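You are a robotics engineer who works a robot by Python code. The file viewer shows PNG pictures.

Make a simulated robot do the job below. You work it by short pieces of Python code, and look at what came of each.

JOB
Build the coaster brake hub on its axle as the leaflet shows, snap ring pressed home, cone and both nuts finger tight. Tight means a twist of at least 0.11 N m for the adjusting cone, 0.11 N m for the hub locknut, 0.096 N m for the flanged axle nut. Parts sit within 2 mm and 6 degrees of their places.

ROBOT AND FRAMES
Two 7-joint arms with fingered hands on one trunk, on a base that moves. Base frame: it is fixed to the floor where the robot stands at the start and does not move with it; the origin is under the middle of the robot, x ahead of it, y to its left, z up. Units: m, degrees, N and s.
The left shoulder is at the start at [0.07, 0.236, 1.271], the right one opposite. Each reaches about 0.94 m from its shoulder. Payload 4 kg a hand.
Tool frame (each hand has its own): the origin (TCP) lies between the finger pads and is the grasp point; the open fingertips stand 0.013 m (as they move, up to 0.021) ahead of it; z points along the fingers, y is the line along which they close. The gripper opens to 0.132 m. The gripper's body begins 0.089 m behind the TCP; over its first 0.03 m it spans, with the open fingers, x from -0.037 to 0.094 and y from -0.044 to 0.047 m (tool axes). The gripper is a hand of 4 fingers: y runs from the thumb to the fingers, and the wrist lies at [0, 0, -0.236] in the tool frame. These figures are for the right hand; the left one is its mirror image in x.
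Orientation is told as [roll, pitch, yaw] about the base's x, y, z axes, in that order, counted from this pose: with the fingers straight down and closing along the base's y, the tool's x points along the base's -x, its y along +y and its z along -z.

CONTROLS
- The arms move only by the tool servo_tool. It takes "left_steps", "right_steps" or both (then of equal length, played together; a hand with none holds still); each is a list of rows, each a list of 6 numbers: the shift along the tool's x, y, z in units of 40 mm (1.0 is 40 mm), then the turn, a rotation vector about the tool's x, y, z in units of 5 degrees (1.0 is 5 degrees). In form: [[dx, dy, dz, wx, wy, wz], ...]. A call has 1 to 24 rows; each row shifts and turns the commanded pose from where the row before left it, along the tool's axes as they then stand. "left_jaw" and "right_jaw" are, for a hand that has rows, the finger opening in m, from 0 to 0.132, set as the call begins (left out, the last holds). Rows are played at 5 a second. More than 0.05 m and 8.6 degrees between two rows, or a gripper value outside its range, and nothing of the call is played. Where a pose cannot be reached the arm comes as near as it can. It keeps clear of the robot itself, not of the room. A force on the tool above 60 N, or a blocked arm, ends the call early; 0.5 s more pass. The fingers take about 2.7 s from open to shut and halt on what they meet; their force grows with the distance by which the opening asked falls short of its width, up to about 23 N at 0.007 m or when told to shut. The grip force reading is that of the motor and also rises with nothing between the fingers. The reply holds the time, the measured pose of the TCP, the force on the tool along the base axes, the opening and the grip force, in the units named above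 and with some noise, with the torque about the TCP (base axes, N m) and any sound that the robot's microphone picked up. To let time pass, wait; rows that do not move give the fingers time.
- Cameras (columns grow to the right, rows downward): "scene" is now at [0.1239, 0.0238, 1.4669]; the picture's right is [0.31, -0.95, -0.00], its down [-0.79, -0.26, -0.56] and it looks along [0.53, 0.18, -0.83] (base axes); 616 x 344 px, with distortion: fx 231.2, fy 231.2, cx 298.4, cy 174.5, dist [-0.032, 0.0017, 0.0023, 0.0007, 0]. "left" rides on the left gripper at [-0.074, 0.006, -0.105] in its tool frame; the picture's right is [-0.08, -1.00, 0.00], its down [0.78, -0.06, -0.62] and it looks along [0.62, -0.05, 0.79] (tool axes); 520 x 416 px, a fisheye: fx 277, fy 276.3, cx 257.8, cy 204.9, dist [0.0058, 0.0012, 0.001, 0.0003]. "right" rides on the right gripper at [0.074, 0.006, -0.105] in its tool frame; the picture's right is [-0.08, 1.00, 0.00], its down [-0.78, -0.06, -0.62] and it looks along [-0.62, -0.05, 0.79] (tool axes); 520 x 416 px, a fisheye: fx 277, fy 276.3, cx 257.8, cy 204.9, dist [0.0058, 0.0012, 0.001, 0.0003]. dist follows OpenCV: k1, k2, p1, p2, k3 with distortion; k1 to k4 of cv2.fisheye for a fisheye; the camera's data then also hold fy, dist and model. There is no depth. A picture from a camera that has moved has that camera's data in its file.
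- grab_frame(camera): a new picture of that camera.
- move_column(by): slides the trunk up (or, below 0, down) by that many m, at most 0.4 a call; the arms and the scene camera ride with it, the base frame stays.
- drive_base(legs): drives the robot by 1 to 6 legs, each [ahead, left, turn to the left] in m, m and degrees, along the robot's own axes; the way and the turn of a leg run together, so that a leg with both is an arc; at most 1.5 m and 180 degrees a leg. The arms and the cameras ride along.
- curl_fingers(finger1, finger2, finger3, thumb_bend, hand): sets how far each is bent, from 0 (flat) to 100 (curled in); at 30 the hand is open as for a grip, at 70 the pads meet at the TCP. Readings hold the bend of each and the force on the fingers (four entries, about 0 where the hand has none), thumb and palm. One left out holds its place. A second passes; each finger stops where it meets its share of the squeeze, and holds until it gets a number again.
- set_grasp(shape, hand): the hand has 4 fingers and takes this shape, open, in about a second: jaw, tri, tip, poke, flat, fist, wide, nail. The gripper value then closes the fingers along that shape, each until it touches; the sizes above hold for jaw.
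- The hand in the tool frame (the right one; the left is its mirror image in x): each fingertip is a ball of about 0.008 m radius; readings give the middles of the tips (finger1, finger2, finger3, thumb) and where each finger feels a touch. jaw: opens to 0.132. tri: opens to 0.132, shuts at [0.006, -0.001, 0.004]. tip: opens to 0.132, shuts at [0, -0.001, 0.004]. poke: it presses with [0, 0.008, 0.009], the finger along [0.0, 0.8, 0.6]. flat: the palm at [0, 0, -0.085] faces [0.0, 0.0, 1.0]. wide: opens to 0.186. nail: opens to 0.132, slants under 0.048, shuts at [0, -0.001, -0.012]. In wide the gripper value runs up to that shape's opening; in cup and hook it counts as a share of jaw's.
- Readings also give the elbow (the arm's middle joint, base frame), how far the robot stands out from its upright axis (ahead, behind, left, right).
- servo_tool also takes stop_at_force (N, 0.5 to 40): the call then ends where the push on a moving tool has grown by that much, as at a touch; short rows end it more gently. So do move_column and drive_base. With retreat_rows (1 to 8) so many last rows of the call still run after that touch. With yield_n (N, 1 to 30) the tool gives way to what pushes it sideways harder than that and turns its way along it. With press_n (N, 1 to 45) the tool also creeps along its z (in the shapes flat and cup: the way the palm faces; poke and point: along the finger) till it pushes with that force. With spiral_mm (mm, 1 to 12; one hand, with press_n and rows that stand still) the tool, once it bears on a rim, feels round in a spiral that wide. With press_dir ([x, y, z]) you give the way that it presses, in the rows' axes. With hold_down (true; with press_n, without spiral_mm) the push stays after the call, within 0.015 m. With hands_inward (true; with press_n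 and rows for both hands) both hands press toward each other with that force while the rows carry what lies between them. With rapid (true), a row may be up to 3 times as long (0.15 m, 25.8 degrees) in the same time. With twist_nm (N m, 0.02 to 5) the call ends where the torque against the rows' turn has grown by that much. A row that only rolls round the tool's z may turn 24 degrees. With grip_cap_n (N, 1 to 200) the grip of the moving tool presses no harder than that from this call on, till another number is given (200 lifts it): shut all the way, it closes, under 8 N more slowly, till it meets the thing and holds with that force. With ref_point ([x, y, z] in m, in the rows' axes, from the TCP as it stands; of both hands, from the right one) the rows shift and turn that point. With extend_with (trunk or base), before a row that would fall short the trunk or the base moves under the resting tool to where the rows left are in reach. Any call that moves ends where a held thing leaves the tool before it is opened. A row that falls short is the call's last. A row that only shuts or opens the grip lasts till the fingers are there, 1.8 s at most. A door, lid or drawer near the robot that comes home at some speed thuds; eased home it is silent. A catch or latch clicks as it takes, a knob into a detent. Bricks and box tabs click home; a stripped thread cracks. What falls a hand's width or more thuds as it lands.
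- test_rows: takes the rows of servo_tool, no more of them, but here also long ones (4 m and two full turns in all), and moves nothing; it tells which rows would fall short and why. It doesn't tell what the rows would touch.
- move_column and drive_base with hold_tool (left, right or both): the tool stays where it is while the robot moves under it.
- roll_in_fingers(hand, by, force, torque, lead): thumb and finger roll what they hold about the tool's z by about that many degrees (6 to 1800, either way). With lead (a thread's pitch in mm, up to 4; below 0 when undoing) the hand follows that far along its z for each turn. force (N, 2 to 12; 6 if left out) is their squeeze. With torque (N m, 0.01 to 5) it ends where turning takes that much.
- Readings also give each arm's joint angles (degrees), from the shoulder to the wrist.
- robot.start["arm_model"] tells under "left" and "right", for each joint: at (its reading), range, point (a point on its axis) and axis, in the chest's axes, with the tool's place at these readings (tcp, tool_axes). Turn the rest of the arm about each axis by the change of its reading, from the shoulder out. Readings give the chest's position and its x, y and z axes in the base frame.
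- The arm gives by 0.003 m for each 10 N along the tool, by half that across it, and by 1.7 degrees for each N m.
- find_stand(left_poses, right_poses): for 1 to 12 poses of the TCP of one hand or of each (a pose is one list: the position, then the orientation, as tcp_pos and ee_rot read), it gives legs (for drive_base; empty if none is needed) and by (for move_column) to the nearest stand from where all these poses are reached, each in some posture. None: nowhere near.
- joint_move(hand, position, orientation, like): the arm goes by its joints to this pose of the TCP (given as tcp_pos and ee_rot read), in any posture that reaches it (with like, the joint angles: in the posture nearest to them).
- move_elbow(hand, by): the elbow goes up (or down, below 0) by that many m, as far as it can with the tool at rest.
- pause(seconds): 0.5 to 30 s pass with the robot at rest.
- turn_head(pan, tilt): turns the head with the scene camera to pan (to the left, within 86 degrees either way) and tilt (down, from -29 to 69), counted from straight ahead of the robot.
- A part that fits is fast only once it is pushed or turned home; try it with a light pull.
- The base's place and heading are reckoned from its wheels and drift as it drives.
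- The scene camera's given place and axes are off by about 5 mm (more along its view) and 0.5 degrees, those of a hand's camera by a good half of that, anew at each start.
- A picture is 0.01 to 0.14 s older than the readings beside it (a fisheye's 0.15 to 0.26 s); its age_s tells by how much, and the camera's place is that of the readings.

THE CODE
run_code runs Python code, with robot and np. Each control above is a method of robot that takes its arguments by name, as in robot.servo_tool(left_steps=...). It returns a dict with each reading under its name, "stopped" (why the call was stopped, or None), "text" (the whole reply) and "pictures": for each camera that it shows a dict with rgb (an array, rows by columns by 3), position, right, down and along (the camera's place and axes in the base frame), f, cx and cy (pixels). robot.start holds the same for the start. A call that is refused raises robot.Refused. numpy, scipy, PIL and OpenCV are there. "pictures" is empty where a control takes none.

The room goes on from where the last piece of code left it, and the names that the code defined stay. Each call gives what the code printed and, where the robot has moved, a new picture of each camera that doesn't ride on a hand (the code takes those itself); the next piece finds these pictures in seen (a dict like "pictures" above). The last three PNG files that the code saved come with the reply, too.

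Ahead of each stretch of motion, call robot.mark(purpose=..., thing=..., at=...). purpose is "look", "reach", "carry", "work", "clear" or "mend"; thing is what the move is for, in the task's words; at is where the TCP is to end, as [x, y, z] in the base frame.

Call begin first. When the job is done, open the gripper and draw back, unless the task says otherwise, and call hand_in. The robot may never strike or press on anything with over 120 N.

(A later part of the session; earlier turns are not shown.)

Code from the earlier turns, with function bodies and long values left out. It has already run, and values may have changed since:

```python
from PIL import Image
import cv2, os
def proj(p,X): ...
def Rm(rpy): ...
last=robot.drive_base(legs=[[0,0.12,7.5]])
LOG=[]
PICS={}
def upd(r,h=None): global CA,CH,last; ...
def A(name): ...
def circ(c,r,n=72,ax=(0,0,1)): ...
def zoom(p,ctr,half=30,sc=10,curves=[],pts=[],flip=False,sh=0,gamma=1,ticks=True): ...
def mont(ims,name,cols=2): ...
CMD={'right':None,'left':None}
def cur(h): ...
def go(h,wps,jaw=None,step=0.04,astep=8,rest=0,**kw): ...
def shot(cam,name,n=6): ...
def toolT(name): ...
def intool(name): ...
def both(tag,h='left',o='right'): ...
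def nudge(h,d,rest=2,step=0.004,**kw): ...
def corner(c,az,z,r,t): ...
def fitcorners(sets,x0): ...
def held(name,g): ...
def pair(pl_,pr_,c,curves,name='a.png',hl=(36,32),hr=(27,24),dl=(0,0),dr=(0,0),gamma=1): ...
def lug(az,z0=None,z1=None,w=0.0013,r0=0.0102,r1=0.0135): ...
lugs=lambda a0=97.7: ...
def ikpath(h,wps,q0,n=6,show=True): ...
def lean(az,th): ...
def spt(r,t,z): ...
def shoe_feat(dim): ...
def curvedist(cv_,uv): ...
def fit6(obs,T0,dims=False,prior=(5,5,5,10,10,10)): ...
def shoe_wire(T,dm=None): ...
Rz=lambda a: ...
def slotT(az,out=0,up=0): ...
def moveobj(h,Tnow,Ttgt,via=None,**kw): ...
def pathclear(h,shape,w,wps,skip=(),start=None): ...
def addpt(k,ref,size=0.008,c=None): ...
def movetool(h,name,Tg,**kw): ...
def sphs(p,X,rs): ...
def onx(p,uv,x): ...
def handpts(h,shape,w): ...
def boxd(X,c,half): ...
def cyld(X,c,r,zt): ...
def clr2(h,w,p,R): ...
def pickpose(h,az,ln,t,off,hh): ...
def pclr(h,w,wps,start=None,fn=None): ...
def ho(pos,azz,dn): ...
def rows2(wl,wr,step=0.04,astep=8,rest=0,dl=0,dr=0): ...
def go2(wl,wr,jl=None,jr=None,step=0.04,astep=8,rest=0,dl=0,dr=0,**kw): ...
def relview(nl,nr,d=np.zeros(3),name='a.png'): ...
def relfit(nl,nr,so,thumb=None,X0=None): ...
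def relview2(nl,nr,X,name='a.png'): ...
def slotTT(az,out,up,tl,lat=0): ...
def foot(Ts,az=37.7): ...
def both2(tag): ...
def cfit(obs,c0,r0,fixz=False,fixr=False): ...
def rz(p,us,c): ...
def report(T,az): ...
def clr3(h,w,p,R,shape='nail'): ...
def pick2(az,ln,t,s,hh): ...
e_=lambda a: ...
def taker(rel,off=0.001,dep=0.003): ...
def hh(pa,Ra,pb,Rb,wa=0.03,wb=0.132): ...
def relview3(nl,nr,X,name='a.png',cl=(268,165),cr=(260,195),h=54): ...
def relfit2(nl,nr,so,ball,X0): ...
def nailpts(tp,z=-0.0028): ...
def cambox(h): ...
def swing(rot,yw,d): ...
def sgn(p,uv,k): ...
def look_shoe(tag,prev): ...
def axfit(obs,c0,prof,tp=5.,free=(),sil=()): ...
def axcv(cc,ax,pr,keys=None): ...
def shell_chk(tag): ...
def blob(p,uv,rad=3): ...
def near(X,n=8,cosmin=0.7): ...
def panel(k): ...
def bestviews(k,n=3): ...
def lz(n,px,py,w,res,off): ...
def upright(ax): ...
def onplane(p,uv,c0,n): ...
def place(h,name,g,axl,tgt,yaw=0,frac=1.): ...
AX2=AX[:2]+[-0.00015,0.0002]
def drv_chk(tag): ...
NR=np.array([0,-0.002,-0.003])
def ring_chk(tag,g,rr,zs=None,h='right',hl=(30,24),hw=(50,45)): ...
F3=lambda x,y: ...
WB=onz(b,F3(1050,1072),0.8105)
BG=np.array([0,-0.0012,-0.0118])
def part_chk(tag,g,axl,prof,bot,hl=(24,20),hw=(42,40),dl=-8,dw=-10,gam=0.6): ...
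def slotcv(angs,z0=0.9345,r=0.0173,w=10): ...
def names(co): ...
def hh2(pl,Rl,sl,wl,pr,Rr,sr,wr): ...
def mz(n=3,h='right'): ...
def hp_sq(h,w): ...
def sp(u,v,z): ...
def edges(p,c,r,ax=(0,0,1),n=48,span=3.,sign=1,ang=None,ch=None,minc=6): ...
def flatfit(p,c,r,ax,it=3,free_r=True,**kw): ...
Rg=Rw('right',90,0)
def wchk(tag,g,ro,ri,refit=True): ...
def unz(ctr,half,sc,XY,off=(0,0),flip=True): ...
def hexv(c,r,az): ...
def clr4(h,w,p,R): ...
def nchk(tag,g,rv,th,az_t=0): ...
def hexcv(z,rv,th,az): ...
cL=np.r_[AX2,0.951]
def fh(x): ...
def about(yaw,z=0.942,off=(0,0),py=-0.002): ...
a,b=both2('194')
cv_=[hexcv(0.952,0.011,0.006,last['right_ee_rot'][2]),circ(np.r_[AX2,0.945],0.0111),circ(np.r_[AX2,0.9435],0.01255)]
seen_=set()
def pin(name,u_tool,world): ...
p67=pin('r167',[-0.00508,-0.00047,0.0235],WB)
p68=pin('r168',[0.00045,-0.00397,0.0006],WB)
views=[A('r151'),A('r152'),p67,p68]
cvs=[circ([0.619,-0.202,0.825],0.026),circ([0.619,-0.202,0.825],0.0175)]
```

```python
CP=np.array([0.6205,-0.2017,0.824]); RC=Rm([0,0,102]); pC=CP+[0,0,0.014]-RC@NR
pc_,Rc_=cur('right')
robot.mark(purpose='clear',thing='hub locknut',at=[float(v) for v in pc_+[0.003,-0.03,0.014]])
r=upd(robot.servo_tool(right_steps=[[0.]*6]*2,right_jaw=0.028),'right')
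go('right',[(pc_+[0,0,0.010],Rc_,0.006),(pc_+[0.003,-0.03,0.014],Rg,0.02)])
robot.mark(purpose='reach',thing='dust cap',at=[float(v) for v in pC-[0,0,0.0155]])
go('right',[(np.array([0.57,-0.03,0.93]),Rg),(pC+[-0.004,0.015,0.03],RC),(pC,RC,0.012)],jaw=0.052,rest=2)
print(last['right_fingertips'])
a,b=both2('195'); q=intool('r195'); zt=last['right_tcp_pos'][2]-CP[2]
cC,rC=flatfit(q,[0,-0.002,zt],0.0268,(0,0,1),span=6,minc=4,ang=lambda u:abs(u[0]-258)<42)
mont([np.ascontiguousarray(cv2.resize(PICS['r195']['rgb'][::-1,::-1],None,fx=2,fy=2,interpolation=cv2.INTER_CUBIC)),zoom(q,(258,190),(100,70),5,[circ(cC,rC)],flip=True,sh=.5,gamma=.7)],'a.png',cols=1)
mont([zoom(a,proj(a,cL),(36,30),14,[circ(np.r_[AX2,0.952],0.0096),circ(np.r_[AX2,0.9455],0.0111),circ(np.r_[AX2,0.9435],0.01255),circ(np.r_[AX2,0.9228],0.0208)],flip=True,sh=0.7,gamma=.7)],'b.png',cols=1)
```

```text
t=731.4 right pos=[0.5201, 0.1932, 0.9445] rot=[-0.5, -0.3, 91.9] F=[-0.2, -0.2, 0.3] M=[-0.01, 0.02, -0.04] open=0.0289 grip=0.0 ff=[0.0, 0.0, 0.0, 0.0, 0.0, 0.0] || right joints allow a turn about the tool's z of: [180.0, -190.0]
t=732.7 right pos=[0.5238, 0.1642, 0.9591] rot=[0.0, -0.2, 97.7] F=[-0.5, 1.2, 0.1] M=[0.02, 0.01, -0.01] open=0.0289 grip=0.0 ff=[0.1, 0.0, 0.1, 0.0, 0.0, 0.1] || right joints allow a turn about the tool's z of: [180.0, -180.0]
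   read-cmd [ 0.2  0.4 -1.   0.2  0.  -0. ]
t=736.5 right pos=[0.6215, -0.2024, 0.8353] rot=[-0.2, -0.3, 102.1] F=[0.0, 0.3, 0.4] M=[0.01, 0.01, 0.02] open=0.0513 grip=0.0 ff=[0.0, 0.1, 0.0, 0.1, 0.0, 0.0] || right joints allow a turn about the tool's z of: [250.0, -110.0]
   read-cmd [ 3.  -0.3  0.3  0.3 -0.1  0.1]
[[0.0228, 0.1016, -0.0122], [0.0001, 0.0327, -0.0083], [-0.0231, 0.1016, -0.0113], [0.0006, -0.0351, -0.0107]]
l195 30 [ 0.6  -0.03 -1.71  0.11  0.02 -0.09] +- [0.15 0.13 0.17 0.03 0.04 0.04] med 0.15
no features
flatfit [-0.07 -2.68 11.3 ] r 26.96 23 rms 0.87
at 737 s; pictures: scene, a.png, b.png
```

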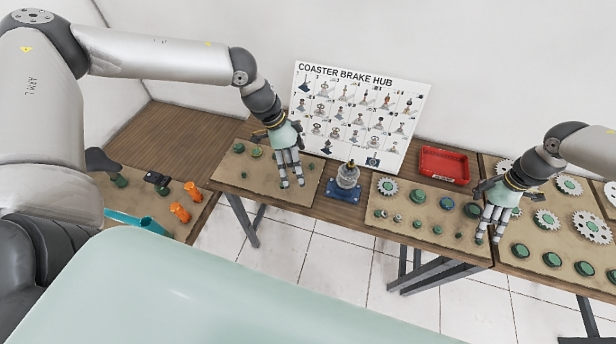

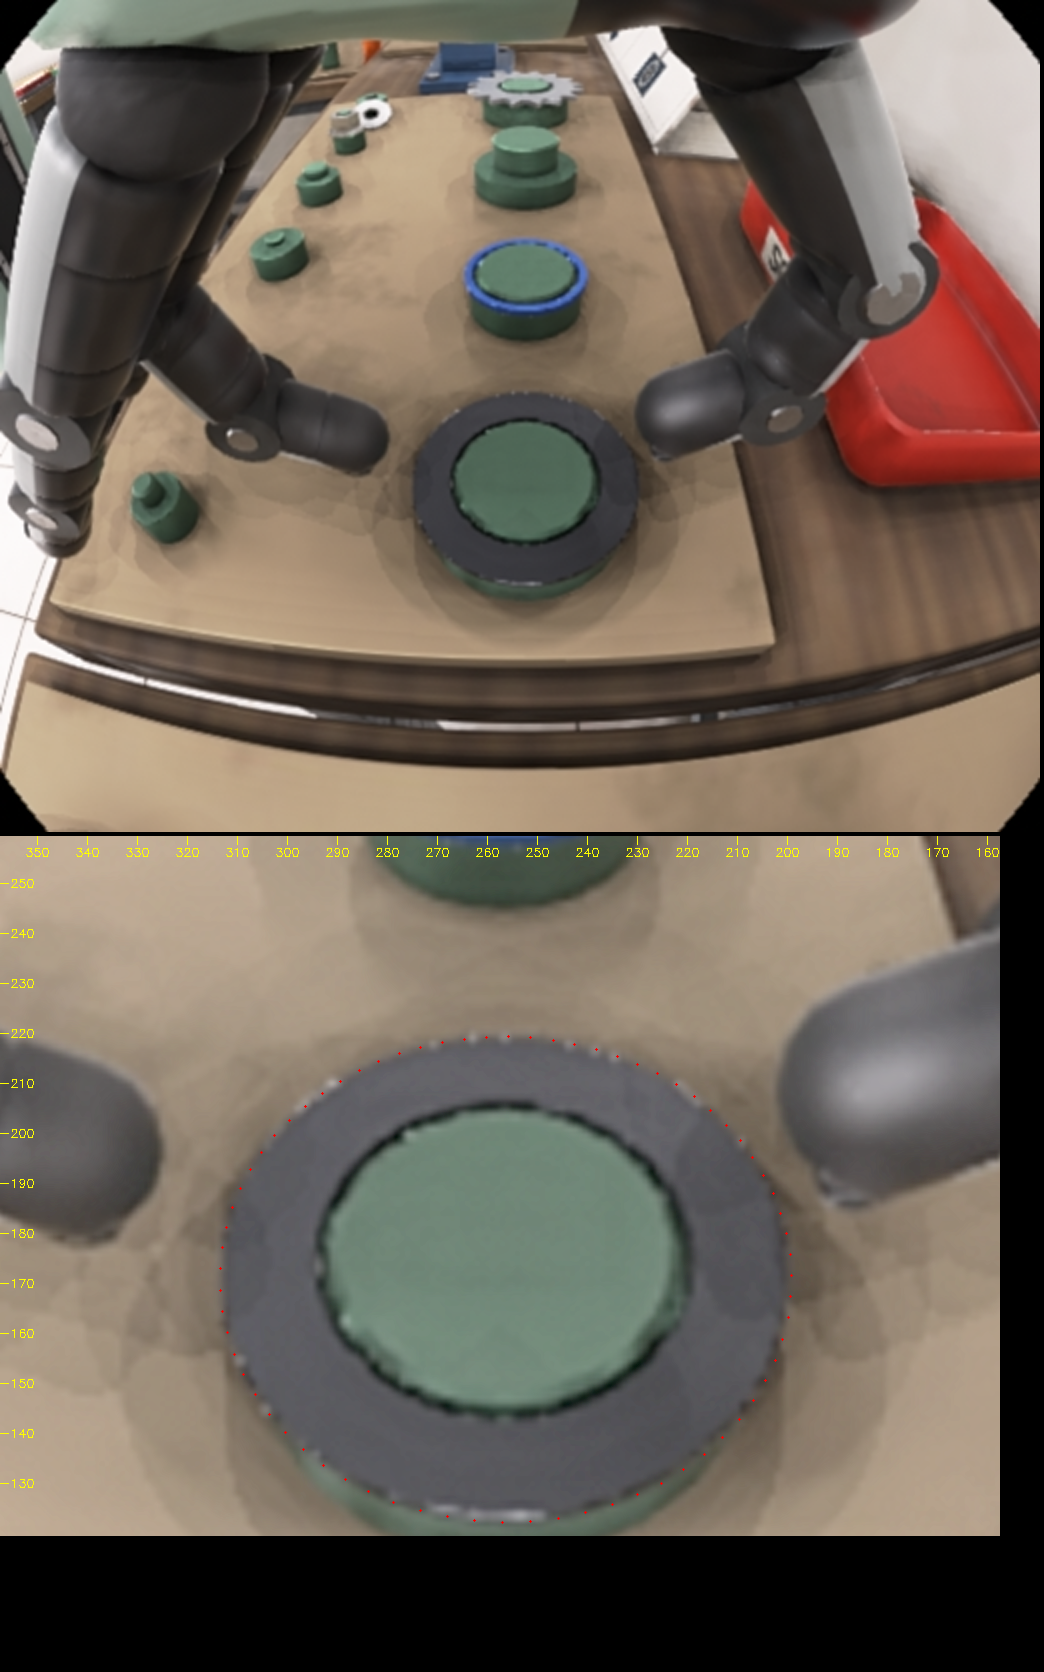

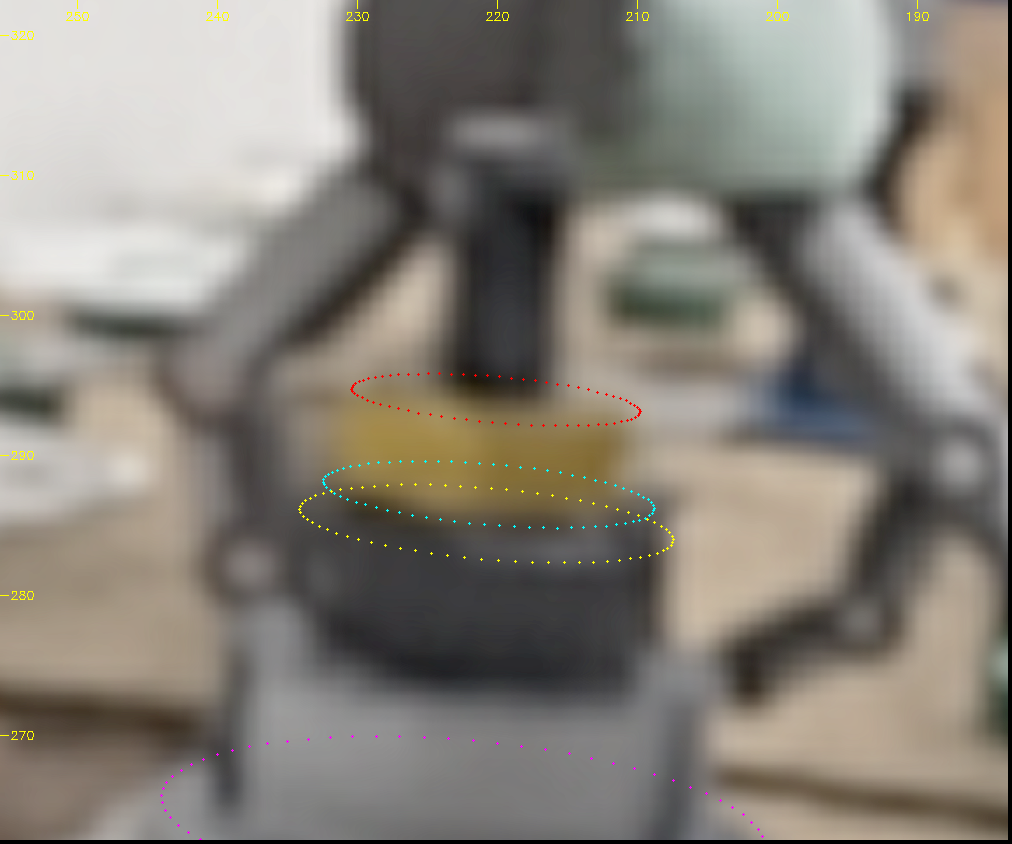

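```python
pc_,Rc_=cur('right'); d_=Rc_@np.array([0,-0.0013,0])
r=go('right',[(pc_+d_+[0,0,-0.006],Rc_,0.004),(pc_+d_+[0,0,-0.0153],Rc_,0.0025)],rest=2,stop_at_force=2)
shot('right','r196'); q=intool('r196'); zt=last['right_tcp_pos'][2]-CP[2]; print(last['right_fingertips'])
cC,rC=flatfit(q,[0,-0.0015,zt],0.0268,(0,0,1),span=5,minc=4,ang=lambda u:abs(u[0]-258)<48)
mont([zoom(q,(258,195),(100,65),9,[circ(cC,rC)],flip=True,sh=.5,gamma=.7)],'a.png',cols=1)
```

```text
t=738.3 right pos=[0.6212, -0.2009, 0.8192] rot=[-0.1, -0.3, 102.3] F=[0.0, 0.3, 0.0] M=[0.0, 0.01, -0.01] open=0.0513 grip=0.0 ff=[0.0, 0.0, 0.0, 0.0, 0.1, 0.0] || right joints allow a turn about the tool's z of: [250.0, -120.0]
   read-cmd [ 1.4  0.9 -0.5  0.3 -0.   0.3]
[[0.0228, 0.1016, -0.0122], [0.0001, 0.0327, -0.0083], [-0.0231, 0.1016, -0.0113], [0.0006, -0.0351, -0.0107]]
flatfit [ 1.5  -1.08 -4.8 ] r 26.83 27 rms 0.24
at 738 s; pictures: scene, a.png
```

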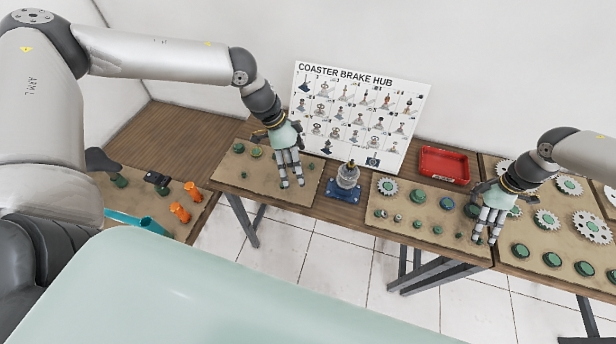

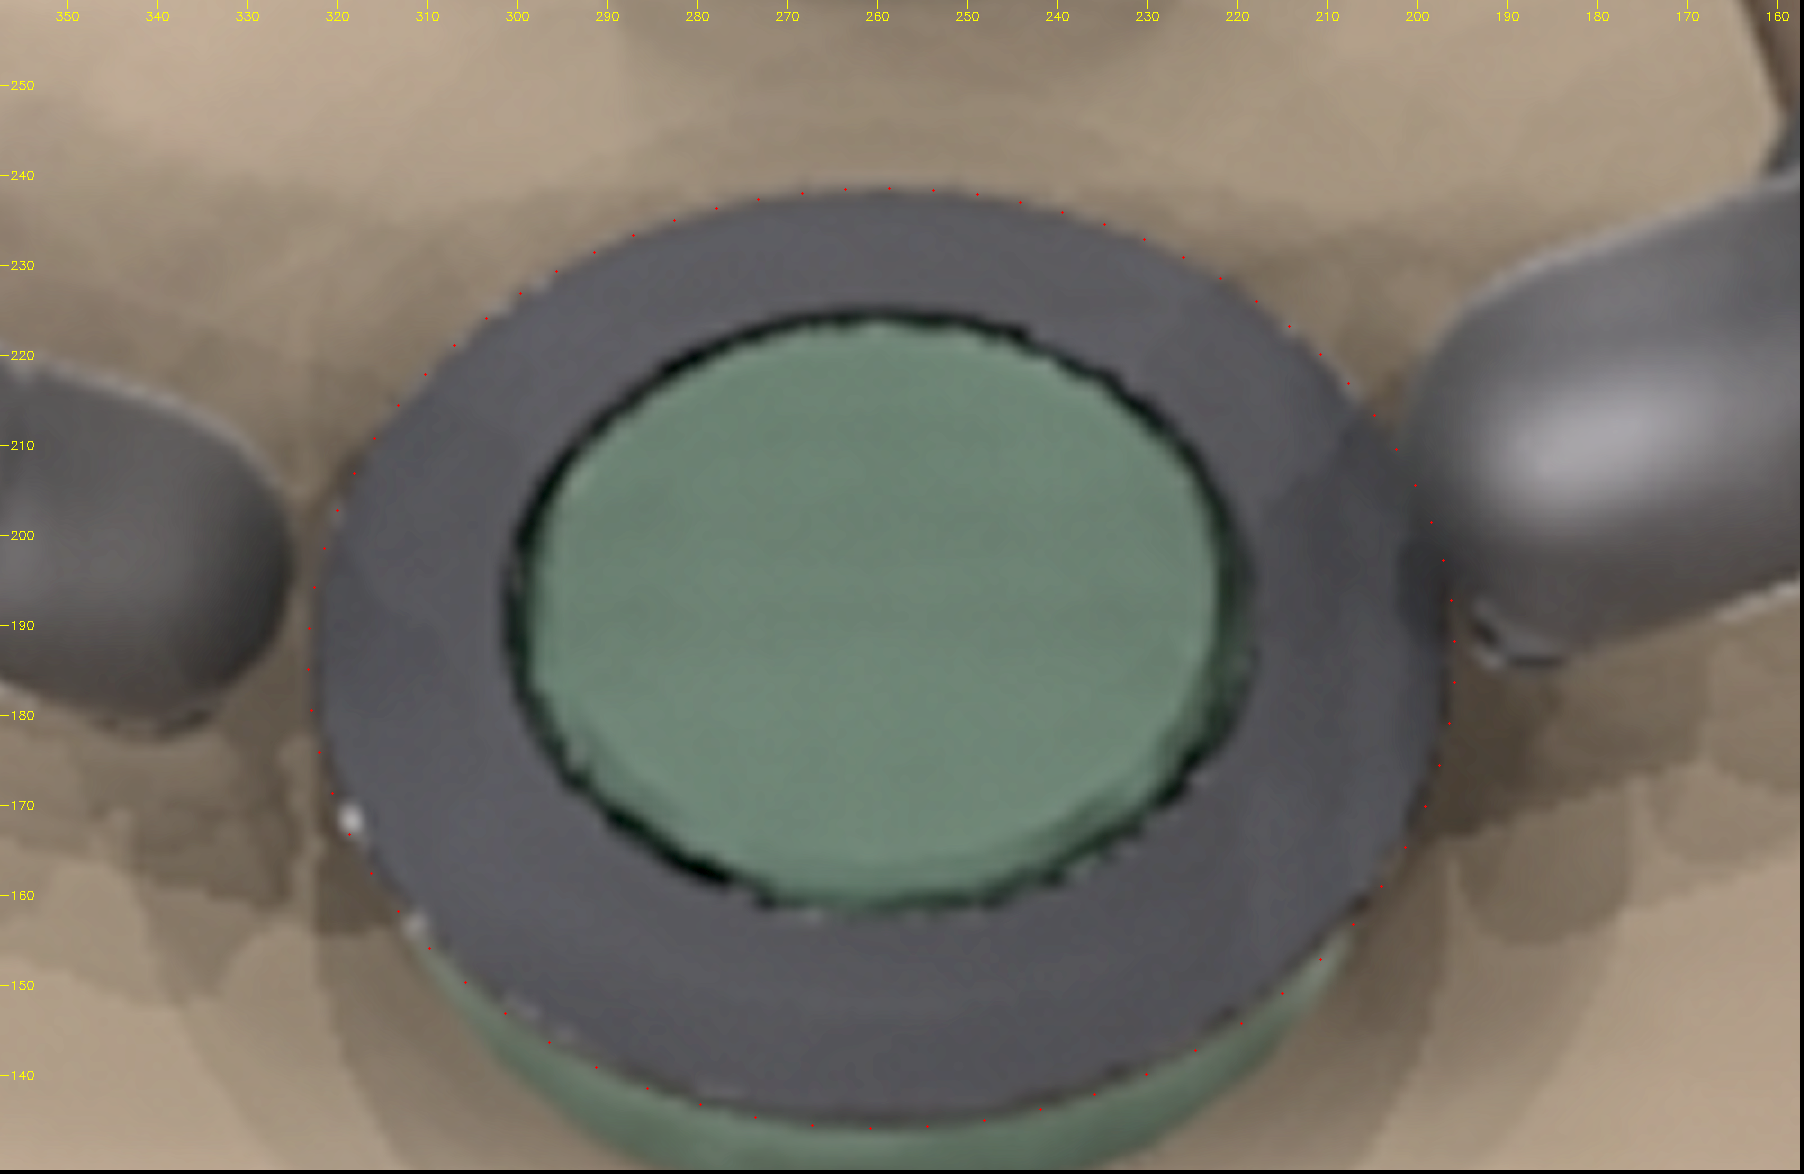

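```python
pc_,Rc_=cur('right'); r=go('right',[(pc_+Rc_@np.array([0.0006,0,0.0003]),Rc_,0.003)],rest=4,jaw=0.0,grip_cap_n=5)
shot('right','r197'); print(last['right_fingertips'])
ok=0.040<r['right_opening']<0.05 and r['right_finger forces'][1]>2 and r['right_finger forces'][4]>2
if ok:
    robot.mark(purpose='carry',thing='dust cap',at=[0.521,0.193,0.92])
    pc_,Rc_=cur('right'); r=go('right',[(pc_+[0,0,0.008],Rc_,0.002),(pc_+[0,0,0.022],Rc_,0.007)],rest=1)
    shot('right','r198'); print(last['right_fingertips'])
mont([zoom(PICS[n_],(258,190),(85,60),8,flip=True,sh=.5,gamma=.7) for n_ in ('r197','r198') if n_ in PICS],'a.png',cols=1)
```

```text
t=740.4 right pos=[0.6211, -0.201, 0.8193] rot=[-0.1, -0.3, 102.1] F=[-0.8, 0.4, 0.6] M=[-0.01, 0.0, 0.0] open=0.0459 grip=5.4 ff=[0.1, 4.0, 0.0, 0.0, 5.9, 0.0] || right joints allow a turn about the tool's z of: [250.0, -120.0]
   read-cmd [ 1.2  1.4 -0.1  0.3 -0.   0.1]
[[0.0221, 0.0866, -0.0011], [0.0003, 0.029, -0.0108], [-0.023, 0.0819, 0.0005], [0.0001, -0.0342, -0.0111]]
t=742.1 right pos=[0.6234, -0.2025, 0.8402] rot=[-0.1, -0.3, 102.1] F=[0.5, 0.1, 0.7] M=[0.0, 0.04, 0.02] open=0.0459 grip=5.5 ff=[0.0, 3.9, 0.0, 0.0, 6.1, 0.0] || right joints allow a turn about the tool's z of: [250.0, -110.0]
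   read-cmd [ 3.5 -0.1 -1.2  0.3 -0.   0.1]
[[0.0226, 0.0823, 0.0021], [0.0003, 0.029, -0.0108], [-0.023, 0.0819, 0.0005], [0.0001, -0.0342, -0.0111]]
at 742 s; pictures: scene, a.png
```

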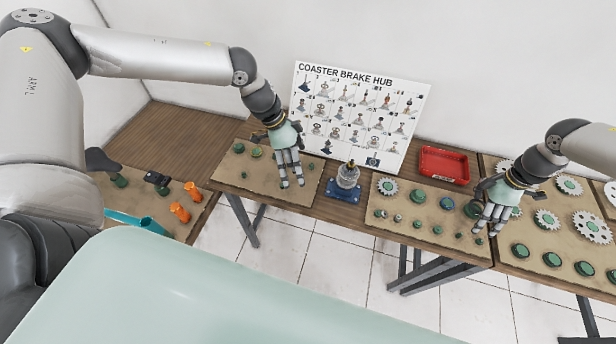

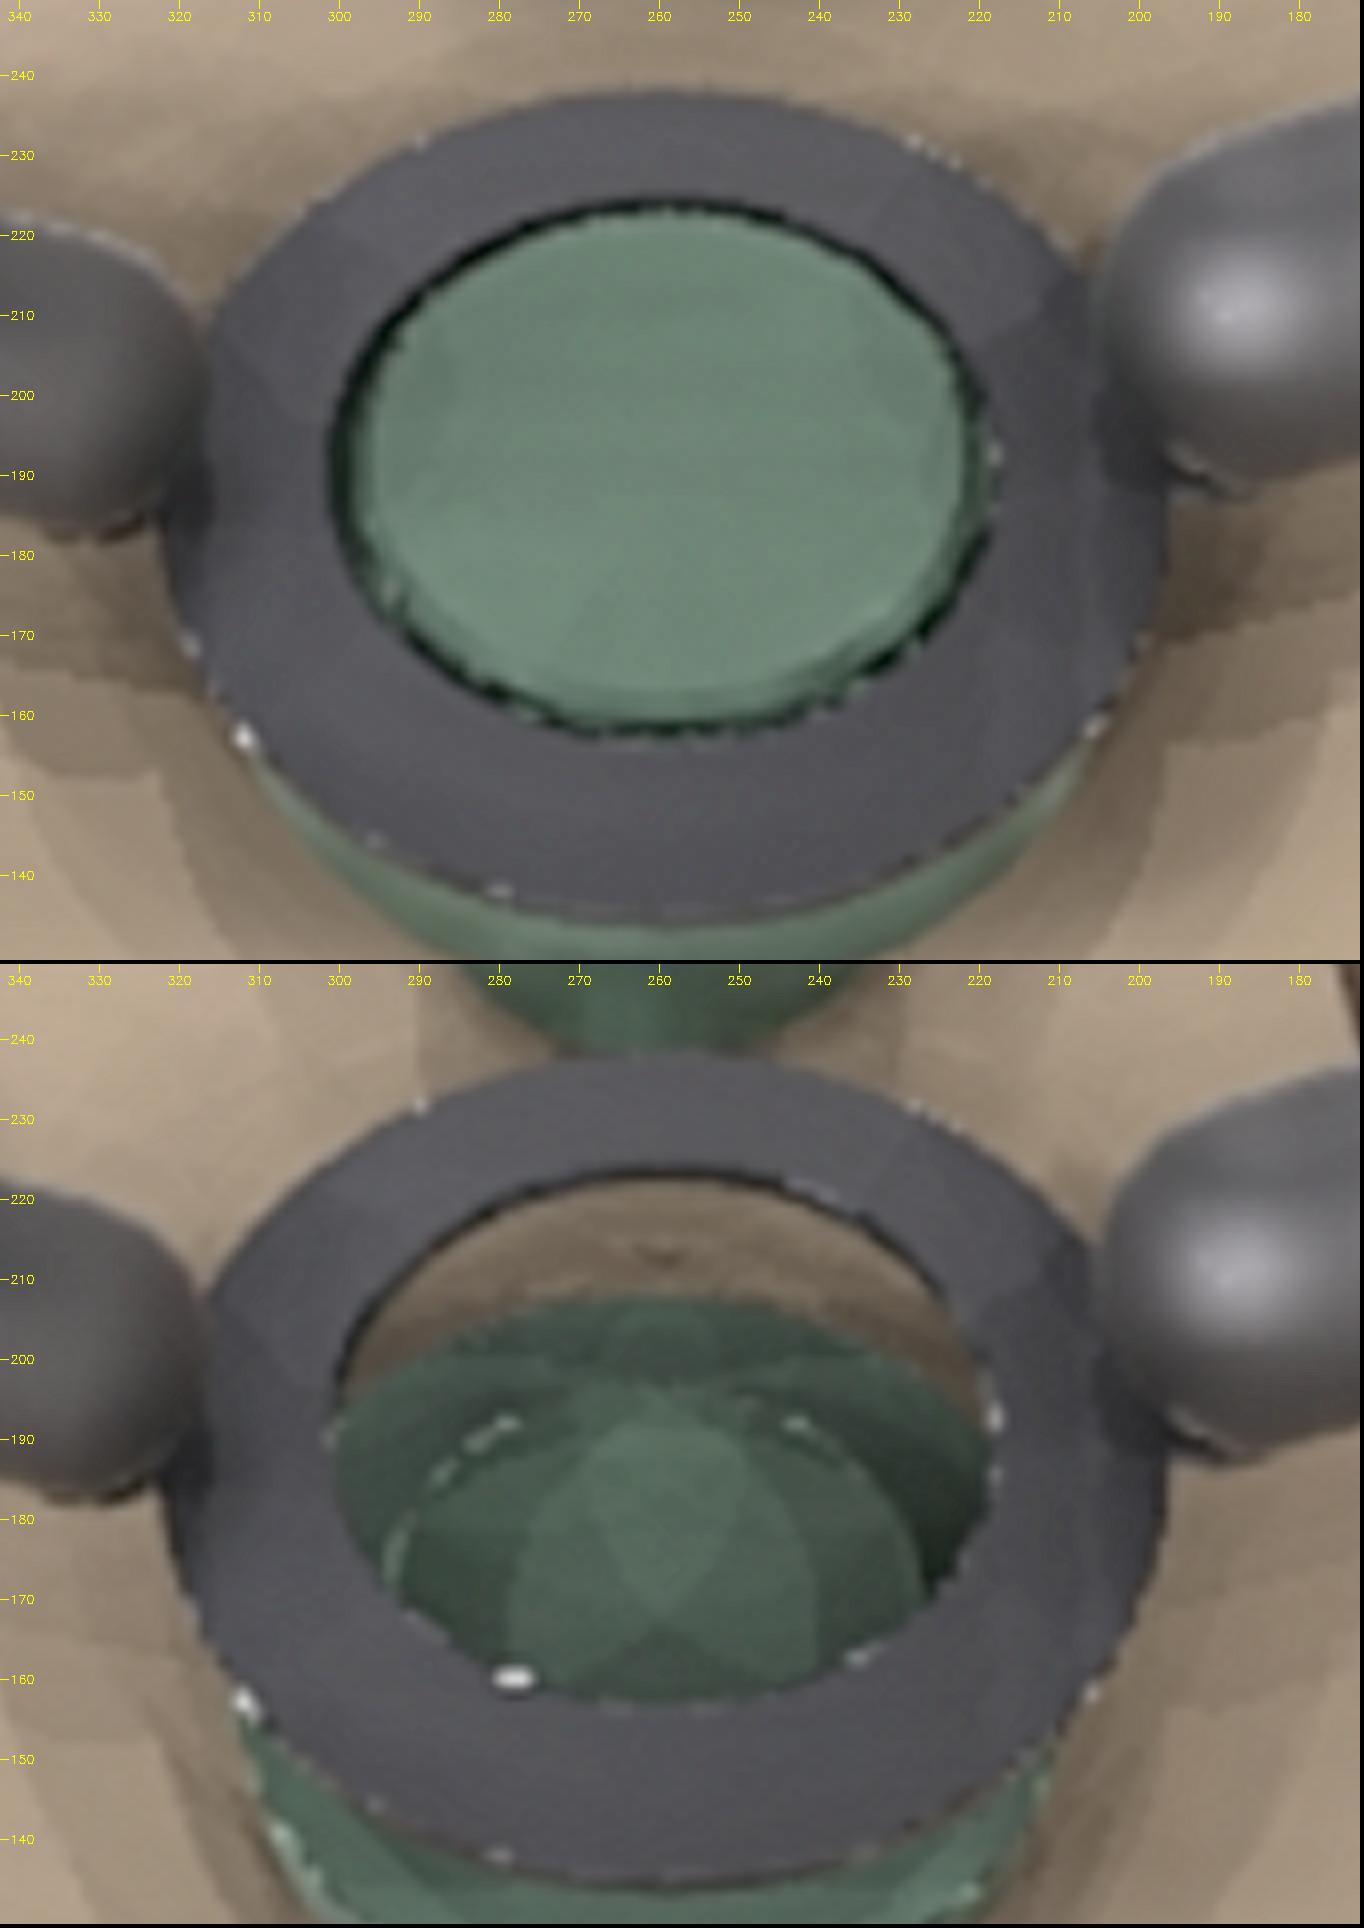

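```python
q=intool('r198'); gC,rC=flatfit(q,[0.001,-0.0012,-0.0041],0.0268,(0,0,1),span=4,minc=4,ang=lambda u:abs(u[0]-258)<48)
gi,ri=flatfit(q,gC,0.0177,(0,0,1),span=3,minc=3,sign=0)
pT=np.r_[AX2,0.9395]-Rg@gC
wps=[(np.array([0.61,-0.16,0.885]),RC),(np.array([0.535,0.11,0.98]),Rg),(pT+[0,-0.003,0.041],Rg,0.03),(pT+[0,0,0.03],Rg,0.012),(pT,Rg,0.008)]
go('right',wps,rest=2)
def rchk(tag,g,ro,ri,zs,h='right'):
    a,b=both2(tag) if h=='right' else both(tag)[::-1]
    cc=held(h[0]+tag,g); print('ring-AX2',((cc[:2]-AX2)*1000).round(2),cc[2].round(4),'bias',((toolT(h[0]+tag)[:3,3]-cur(h)[0])*1000).round(1))
    cv_=[np.r_[circ(cc,ro),circ(cc,ri)]]+[circ(np.r_[AX2,z],r_) for r_,z in zs]
    mont([zoom(a,proj(a,cc)+[0,0],(46,22),20,cv_,flip=True,sh=0.7,gamma=.7),zoom(b,proj(b,cc)+[0,-3],(92,52),10,cv_,flip=True,sh=0.7,gamma=.6)],'a.png',cols=1)
    return a,b,cc
a,b,cc=rchk('199',gC,0.0267,0.0178,[(0.0173,0.9345),(0.0208,0.9228)])
```

```text
flatfit [ 1.44 -0.95 -4.1 ] r 27.16 20 rms 0.47
flatfit [ 1.63 -1.12 -4.1 ] r 17.11 44 rms 0.35
t=746.9 right pos=[0.5217, 0.1957, 0.9365] rot=[0.0, -0.2, 97.9] F=[0.3, -0.5, -0.1] M=[0.05, 0.0, 0.01] open=0.0459 grip=4.7 ff=[0.1, 3.7, 0.0, 0.0, 6.9, 0.1] || right joints allow a turn about the tool's z of: [180.0, -180.0]
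   read-cmd [0.8 1.3 1.1 0.2 0.  0.2]
l199 31 [ 0.23  0.81 -1.66  0.04  0.05 -0.1 ] +- [0.15 0.13 0.17 0.03 0.04 0.04] med 0.17
r199 23 [ 0.23  1.11  0.44 -0.03  0.17  0.12] +- [0.13 0.14 0.2  0.04 0.07 0.04] med 0.14
ring-AX2 [0.47 1.59] 0.9404 bias [0.5 1.6 1. ]
at 747 s; pictures: scene
```

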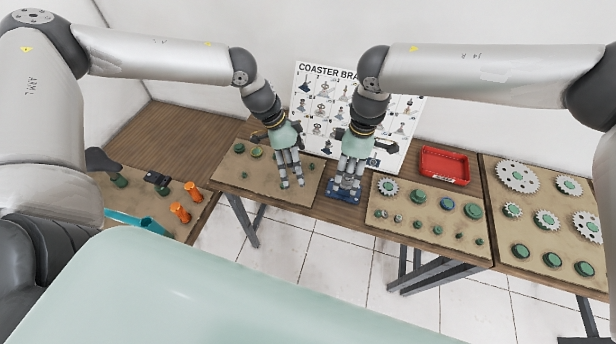

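```python
def rview(a,b,cc,ro,ri,zs):
    cv_=[np.r_[circ(cc,ro),circ(cc,ri)]]+[circ(np.r_[AX2,z],r_) for r_,z in zs]
    mont([zoom(a,proj(a,cc)+[0,0],(46,22),17,cv_,flip=True,sh=0.7,gamma=.7),zoom(b,proj(b,cc)+[0,-3],(86,56),9,cv_,flip=True,sh=0.7,gamma=.6)],'a.png',cols=1)
def mont(ims,name,cols=2):
    rows=[ims[i:i+cols] for i in range(0,len(ims),cols)]; H_=[max(i.shape[0] for i in r_)+4 for r_ in rows]; W_=max(sum(i.shape[1]+4 for i in r_) for r_ in rows)
    o=np.zeros((sum(H_),W_,3),np.uint8); y=0
    for r_,h_ in zip(rows,H_):
        x=0
        for i in r_: o[y:y+i.shape[0],x:x+i.shape[1]]=i; x+=i.shape[1]+4
        y+=h_
    if max(o.shape[:2])>1980: k=1980/max(o.shape[:2]); o=cv2.resize(o,None,fx=k,fy=k,interpolation=cv2.INTER_AREA); print('scaled',k)
    Image.fromarray(o).save(name)
def rchk(tag,g,ro,ri,zs,h='right'):
    a,b=both2(tag) if h=='right' else both(tag)[::-1]
    cc=held(h[0]+tag,g); print('ring-AX2',((cc[:2]-AX2)*1000).round(2),cc[2].round(4),'bias',((toolT(h[0]+tag)[:3,3]-cur(h)[0])*1000).round(1))
    rview(a,b,cc,ro,ri,zs); return a,b,cc
rview(a,b,cc,0.0267,0.0178,[(0.0173,0.9345),(0.0208,0.9228)])
```

```text
at 747 s; pictures: a.png
```

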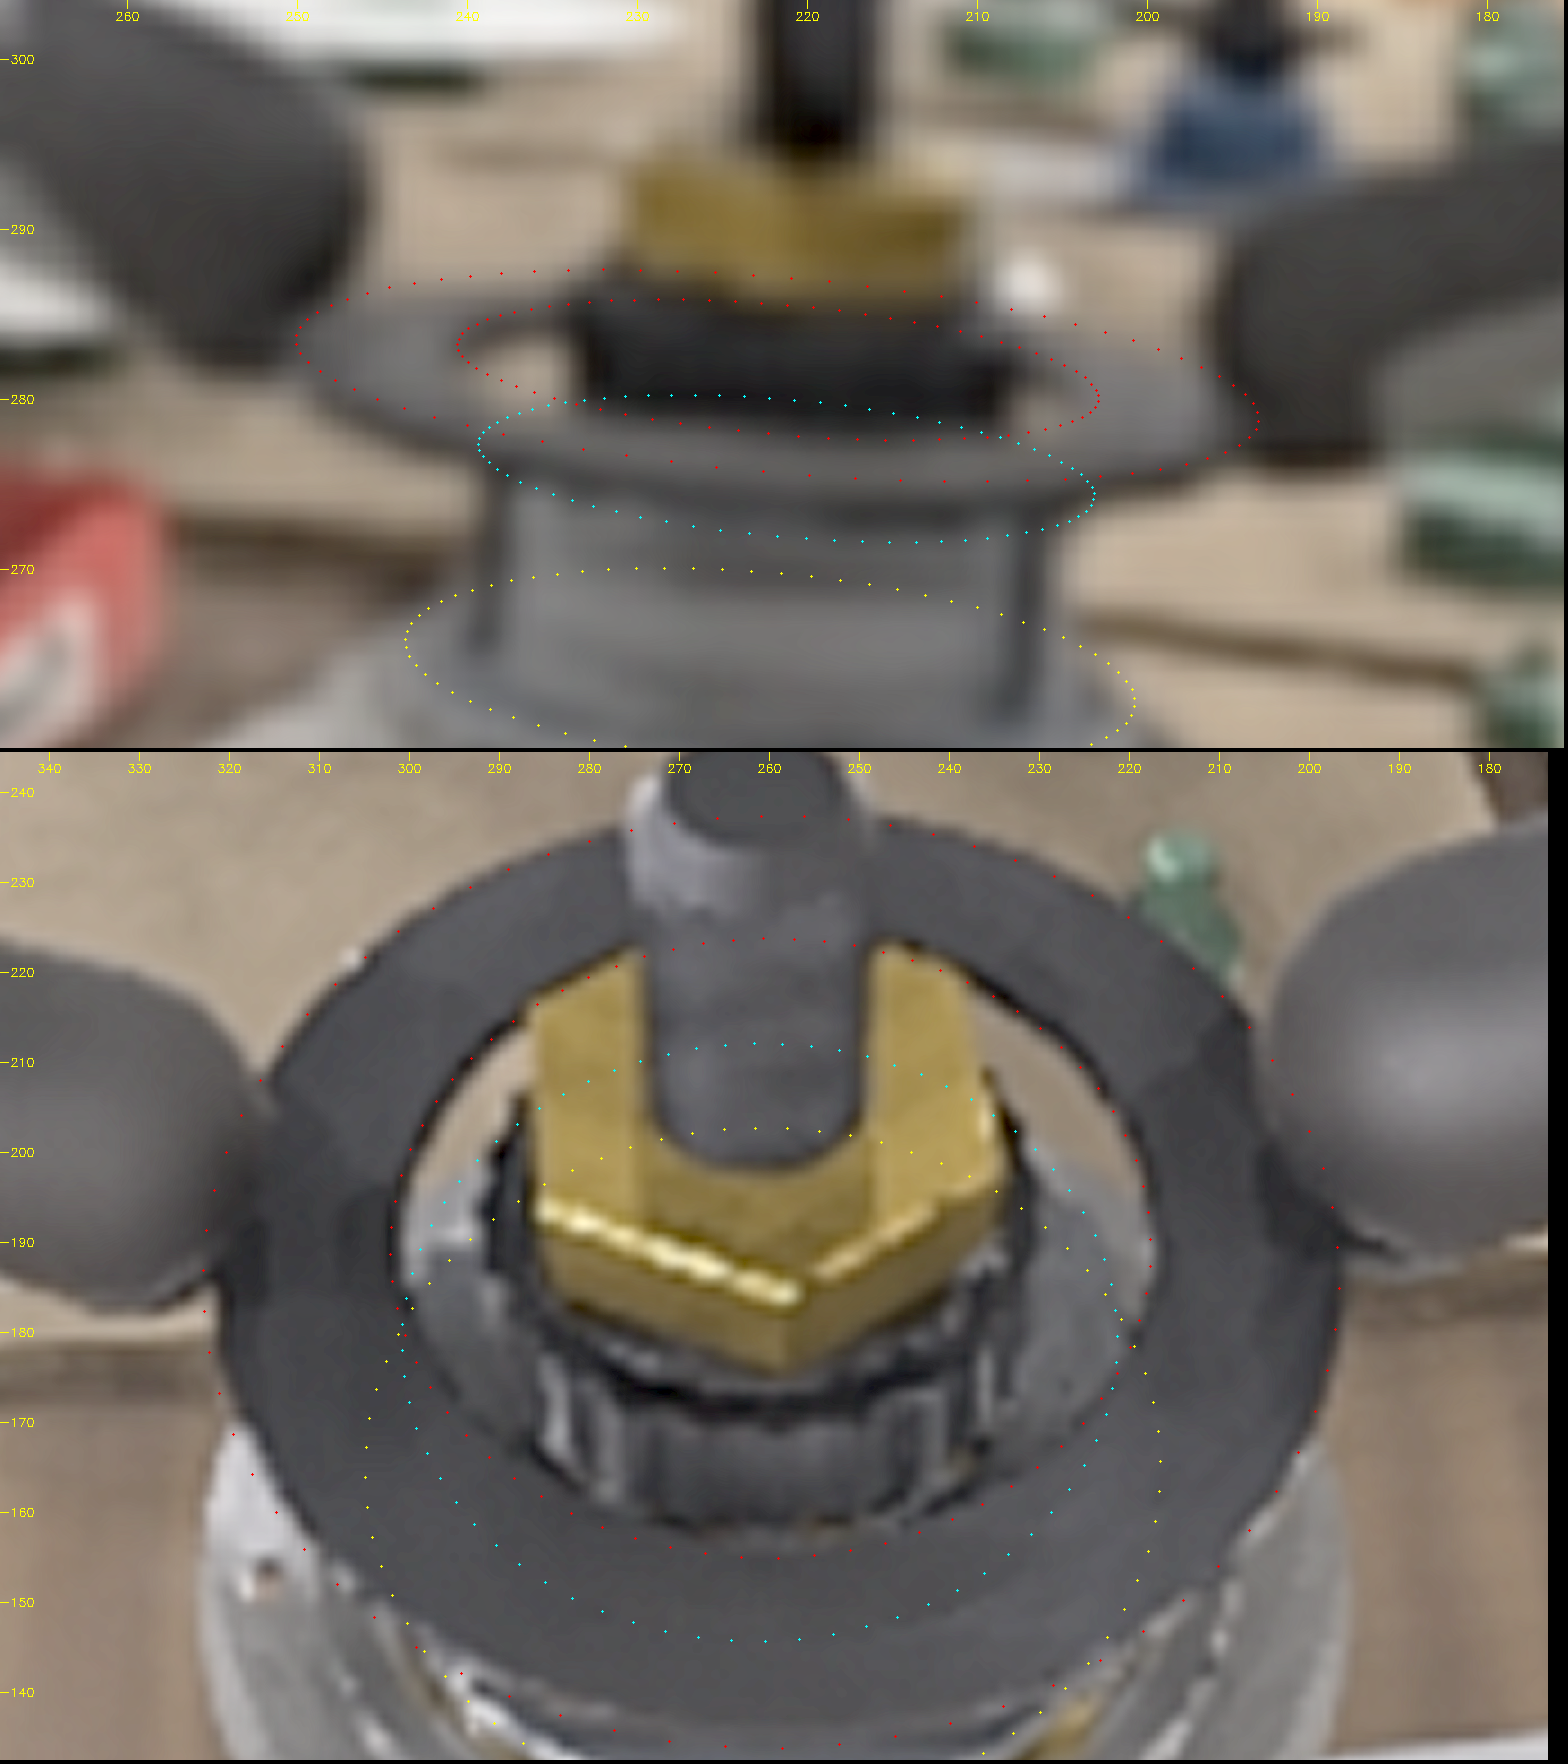

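```python
gC=np.array([0.0010,-0.0012,-0.0036])
r=nudge('right',[-0.0004,-0.0016,-0.003],rest=2,stop_at_force=2)
a,b,cc=rchk('200',gC,0.0264,0.0175,[(0.0169,0.9345),(0.01255,0.9435)])
```

```text
t=747.7 right pos=[0.521, 0.1949, 0.9324] rot=[0.0, -0.2, 97.9] F=[-0.1, 0.8, 0.2] M=[0.0, 0.0, -0.06] open=0.0459 grip=5.2 ff=[0.0, 3.7, 0.0, 0.0, 6.9, 0.0] || right joints allow a turn about the tool's z of: [180.0, -180.0]
   read-cmd [0.5 2.1 0.  0.2 0.  0.2]
l200 31 [ 0.26  0.74 -1.64  0.04  0.06 -0.1 ] +- [0.15 0.13 0.16 0.03 0.04 0.04] med 0.19
r200 20 [-0.04  0.25  0.3  -0.05  0.08  0.1 ] +- [0.13 0.16 0.22 0.05 0.07 0.04] med 0.11
ring-AX2 [ 0.01 -0.23] 0.9363 bias [0.2 0.9 0.3]
at 748 s; pictures: scene, a.png
```

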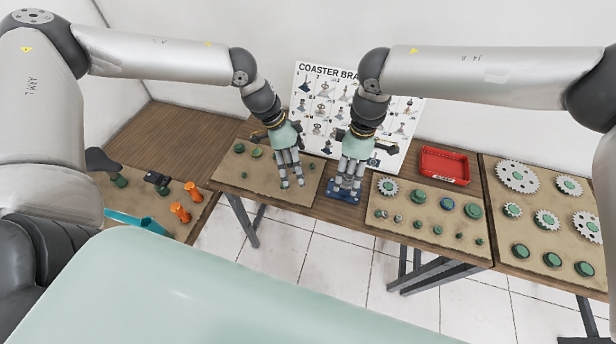

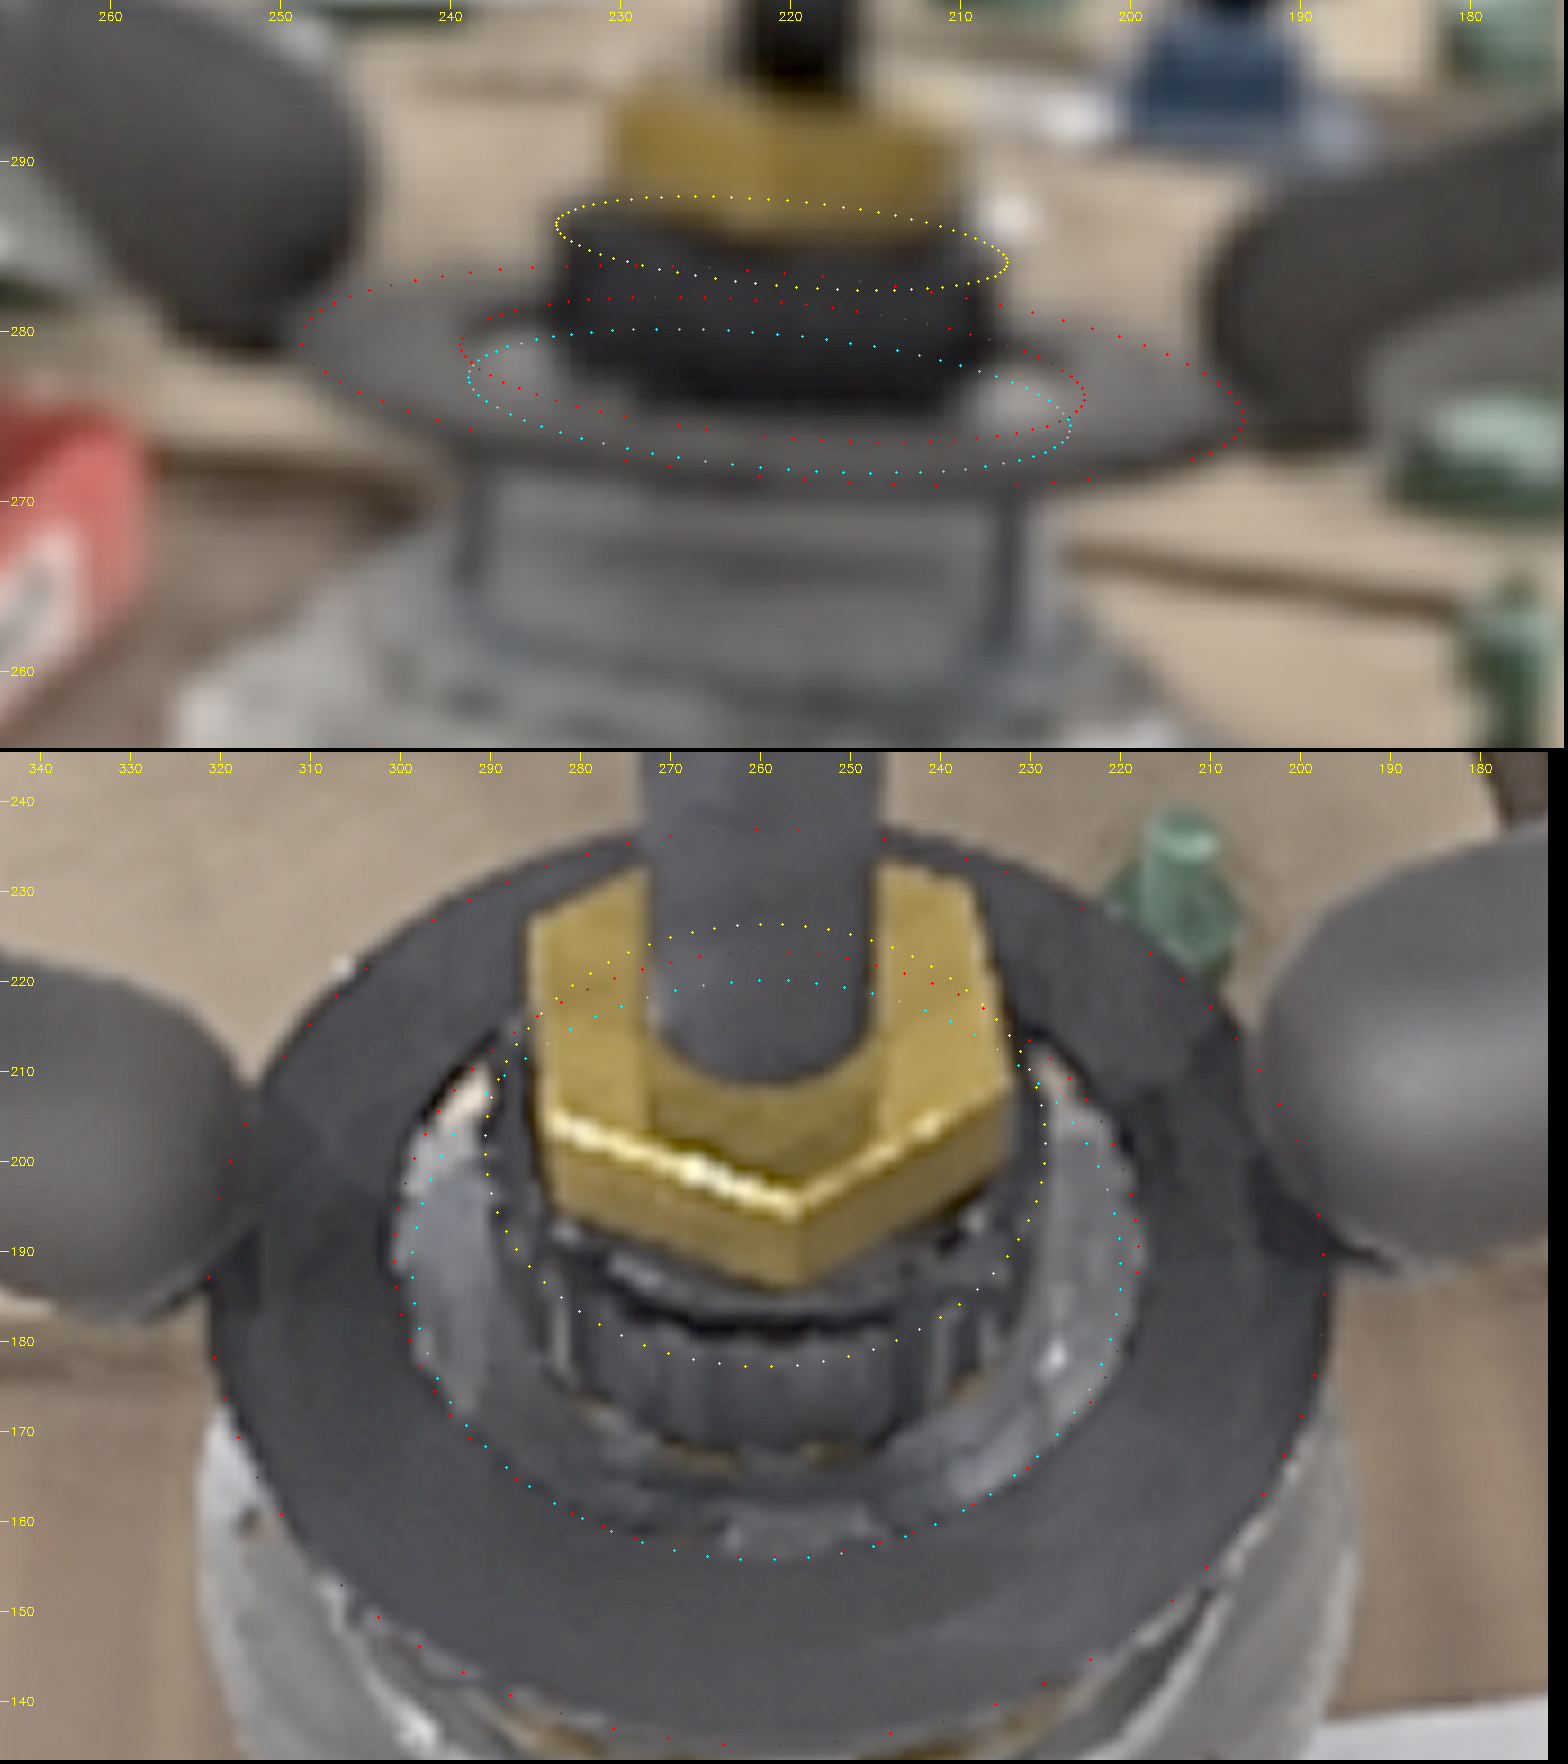

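```python
pc_,Rc_=cur('right')
r=go('right',[(pc_+[0,0.0002,-0.004],Rc_,0.0014),(pc_+[0,0.0003,-0.016],Rc_,0.002)],stop_at_force=2.5)
a,b,cc=rchk('201',gC,0.0264,0.0175,[(0.0169,0.9345),(0.01255,0.9435)])
```

```text
t=750.3 right pos=[0.5214, 0.1936, 0.9207] rot=[0.0, -0.2, 97.7] F=[0.0, -0.3, -0.9] M=[0.01, 0.04, -0.02] open=0.046 grip=4.5 ff=[0.0, 3.8, 0.1, 0.1, 8.7, 0.1] STOPPED: stopped in row 10 (right hand): the force on the tool changed by as much as was asked; the commanded pose now lies on the row's line, as far along as the tool got || right joints allow a turn about the tool's z of: [190.0, -180.0] | stopped in row 10 (right hand): the force on the tool changed by as much as was asked; the commanded pose now lies on the row's line, as far along as the tool got
l201 31 [ 0.44  0.88 -1.86  0.03  0.05 -0.12] +- [0.15 0.12 0.16 0.03 0.04 0.04] med 0.15
r201 17 [-0.75 -0.64 -0.15 -0.18  0.01  0.17] +- [0.17 0.16 0.29 0.05 0.11 0.05] med 0.10
ring-AX2 [-0.13 -1.09] 0.9243 bias [-0.8 -0.7 -0. ]
at 750 s; pictures: scene, a.png
```

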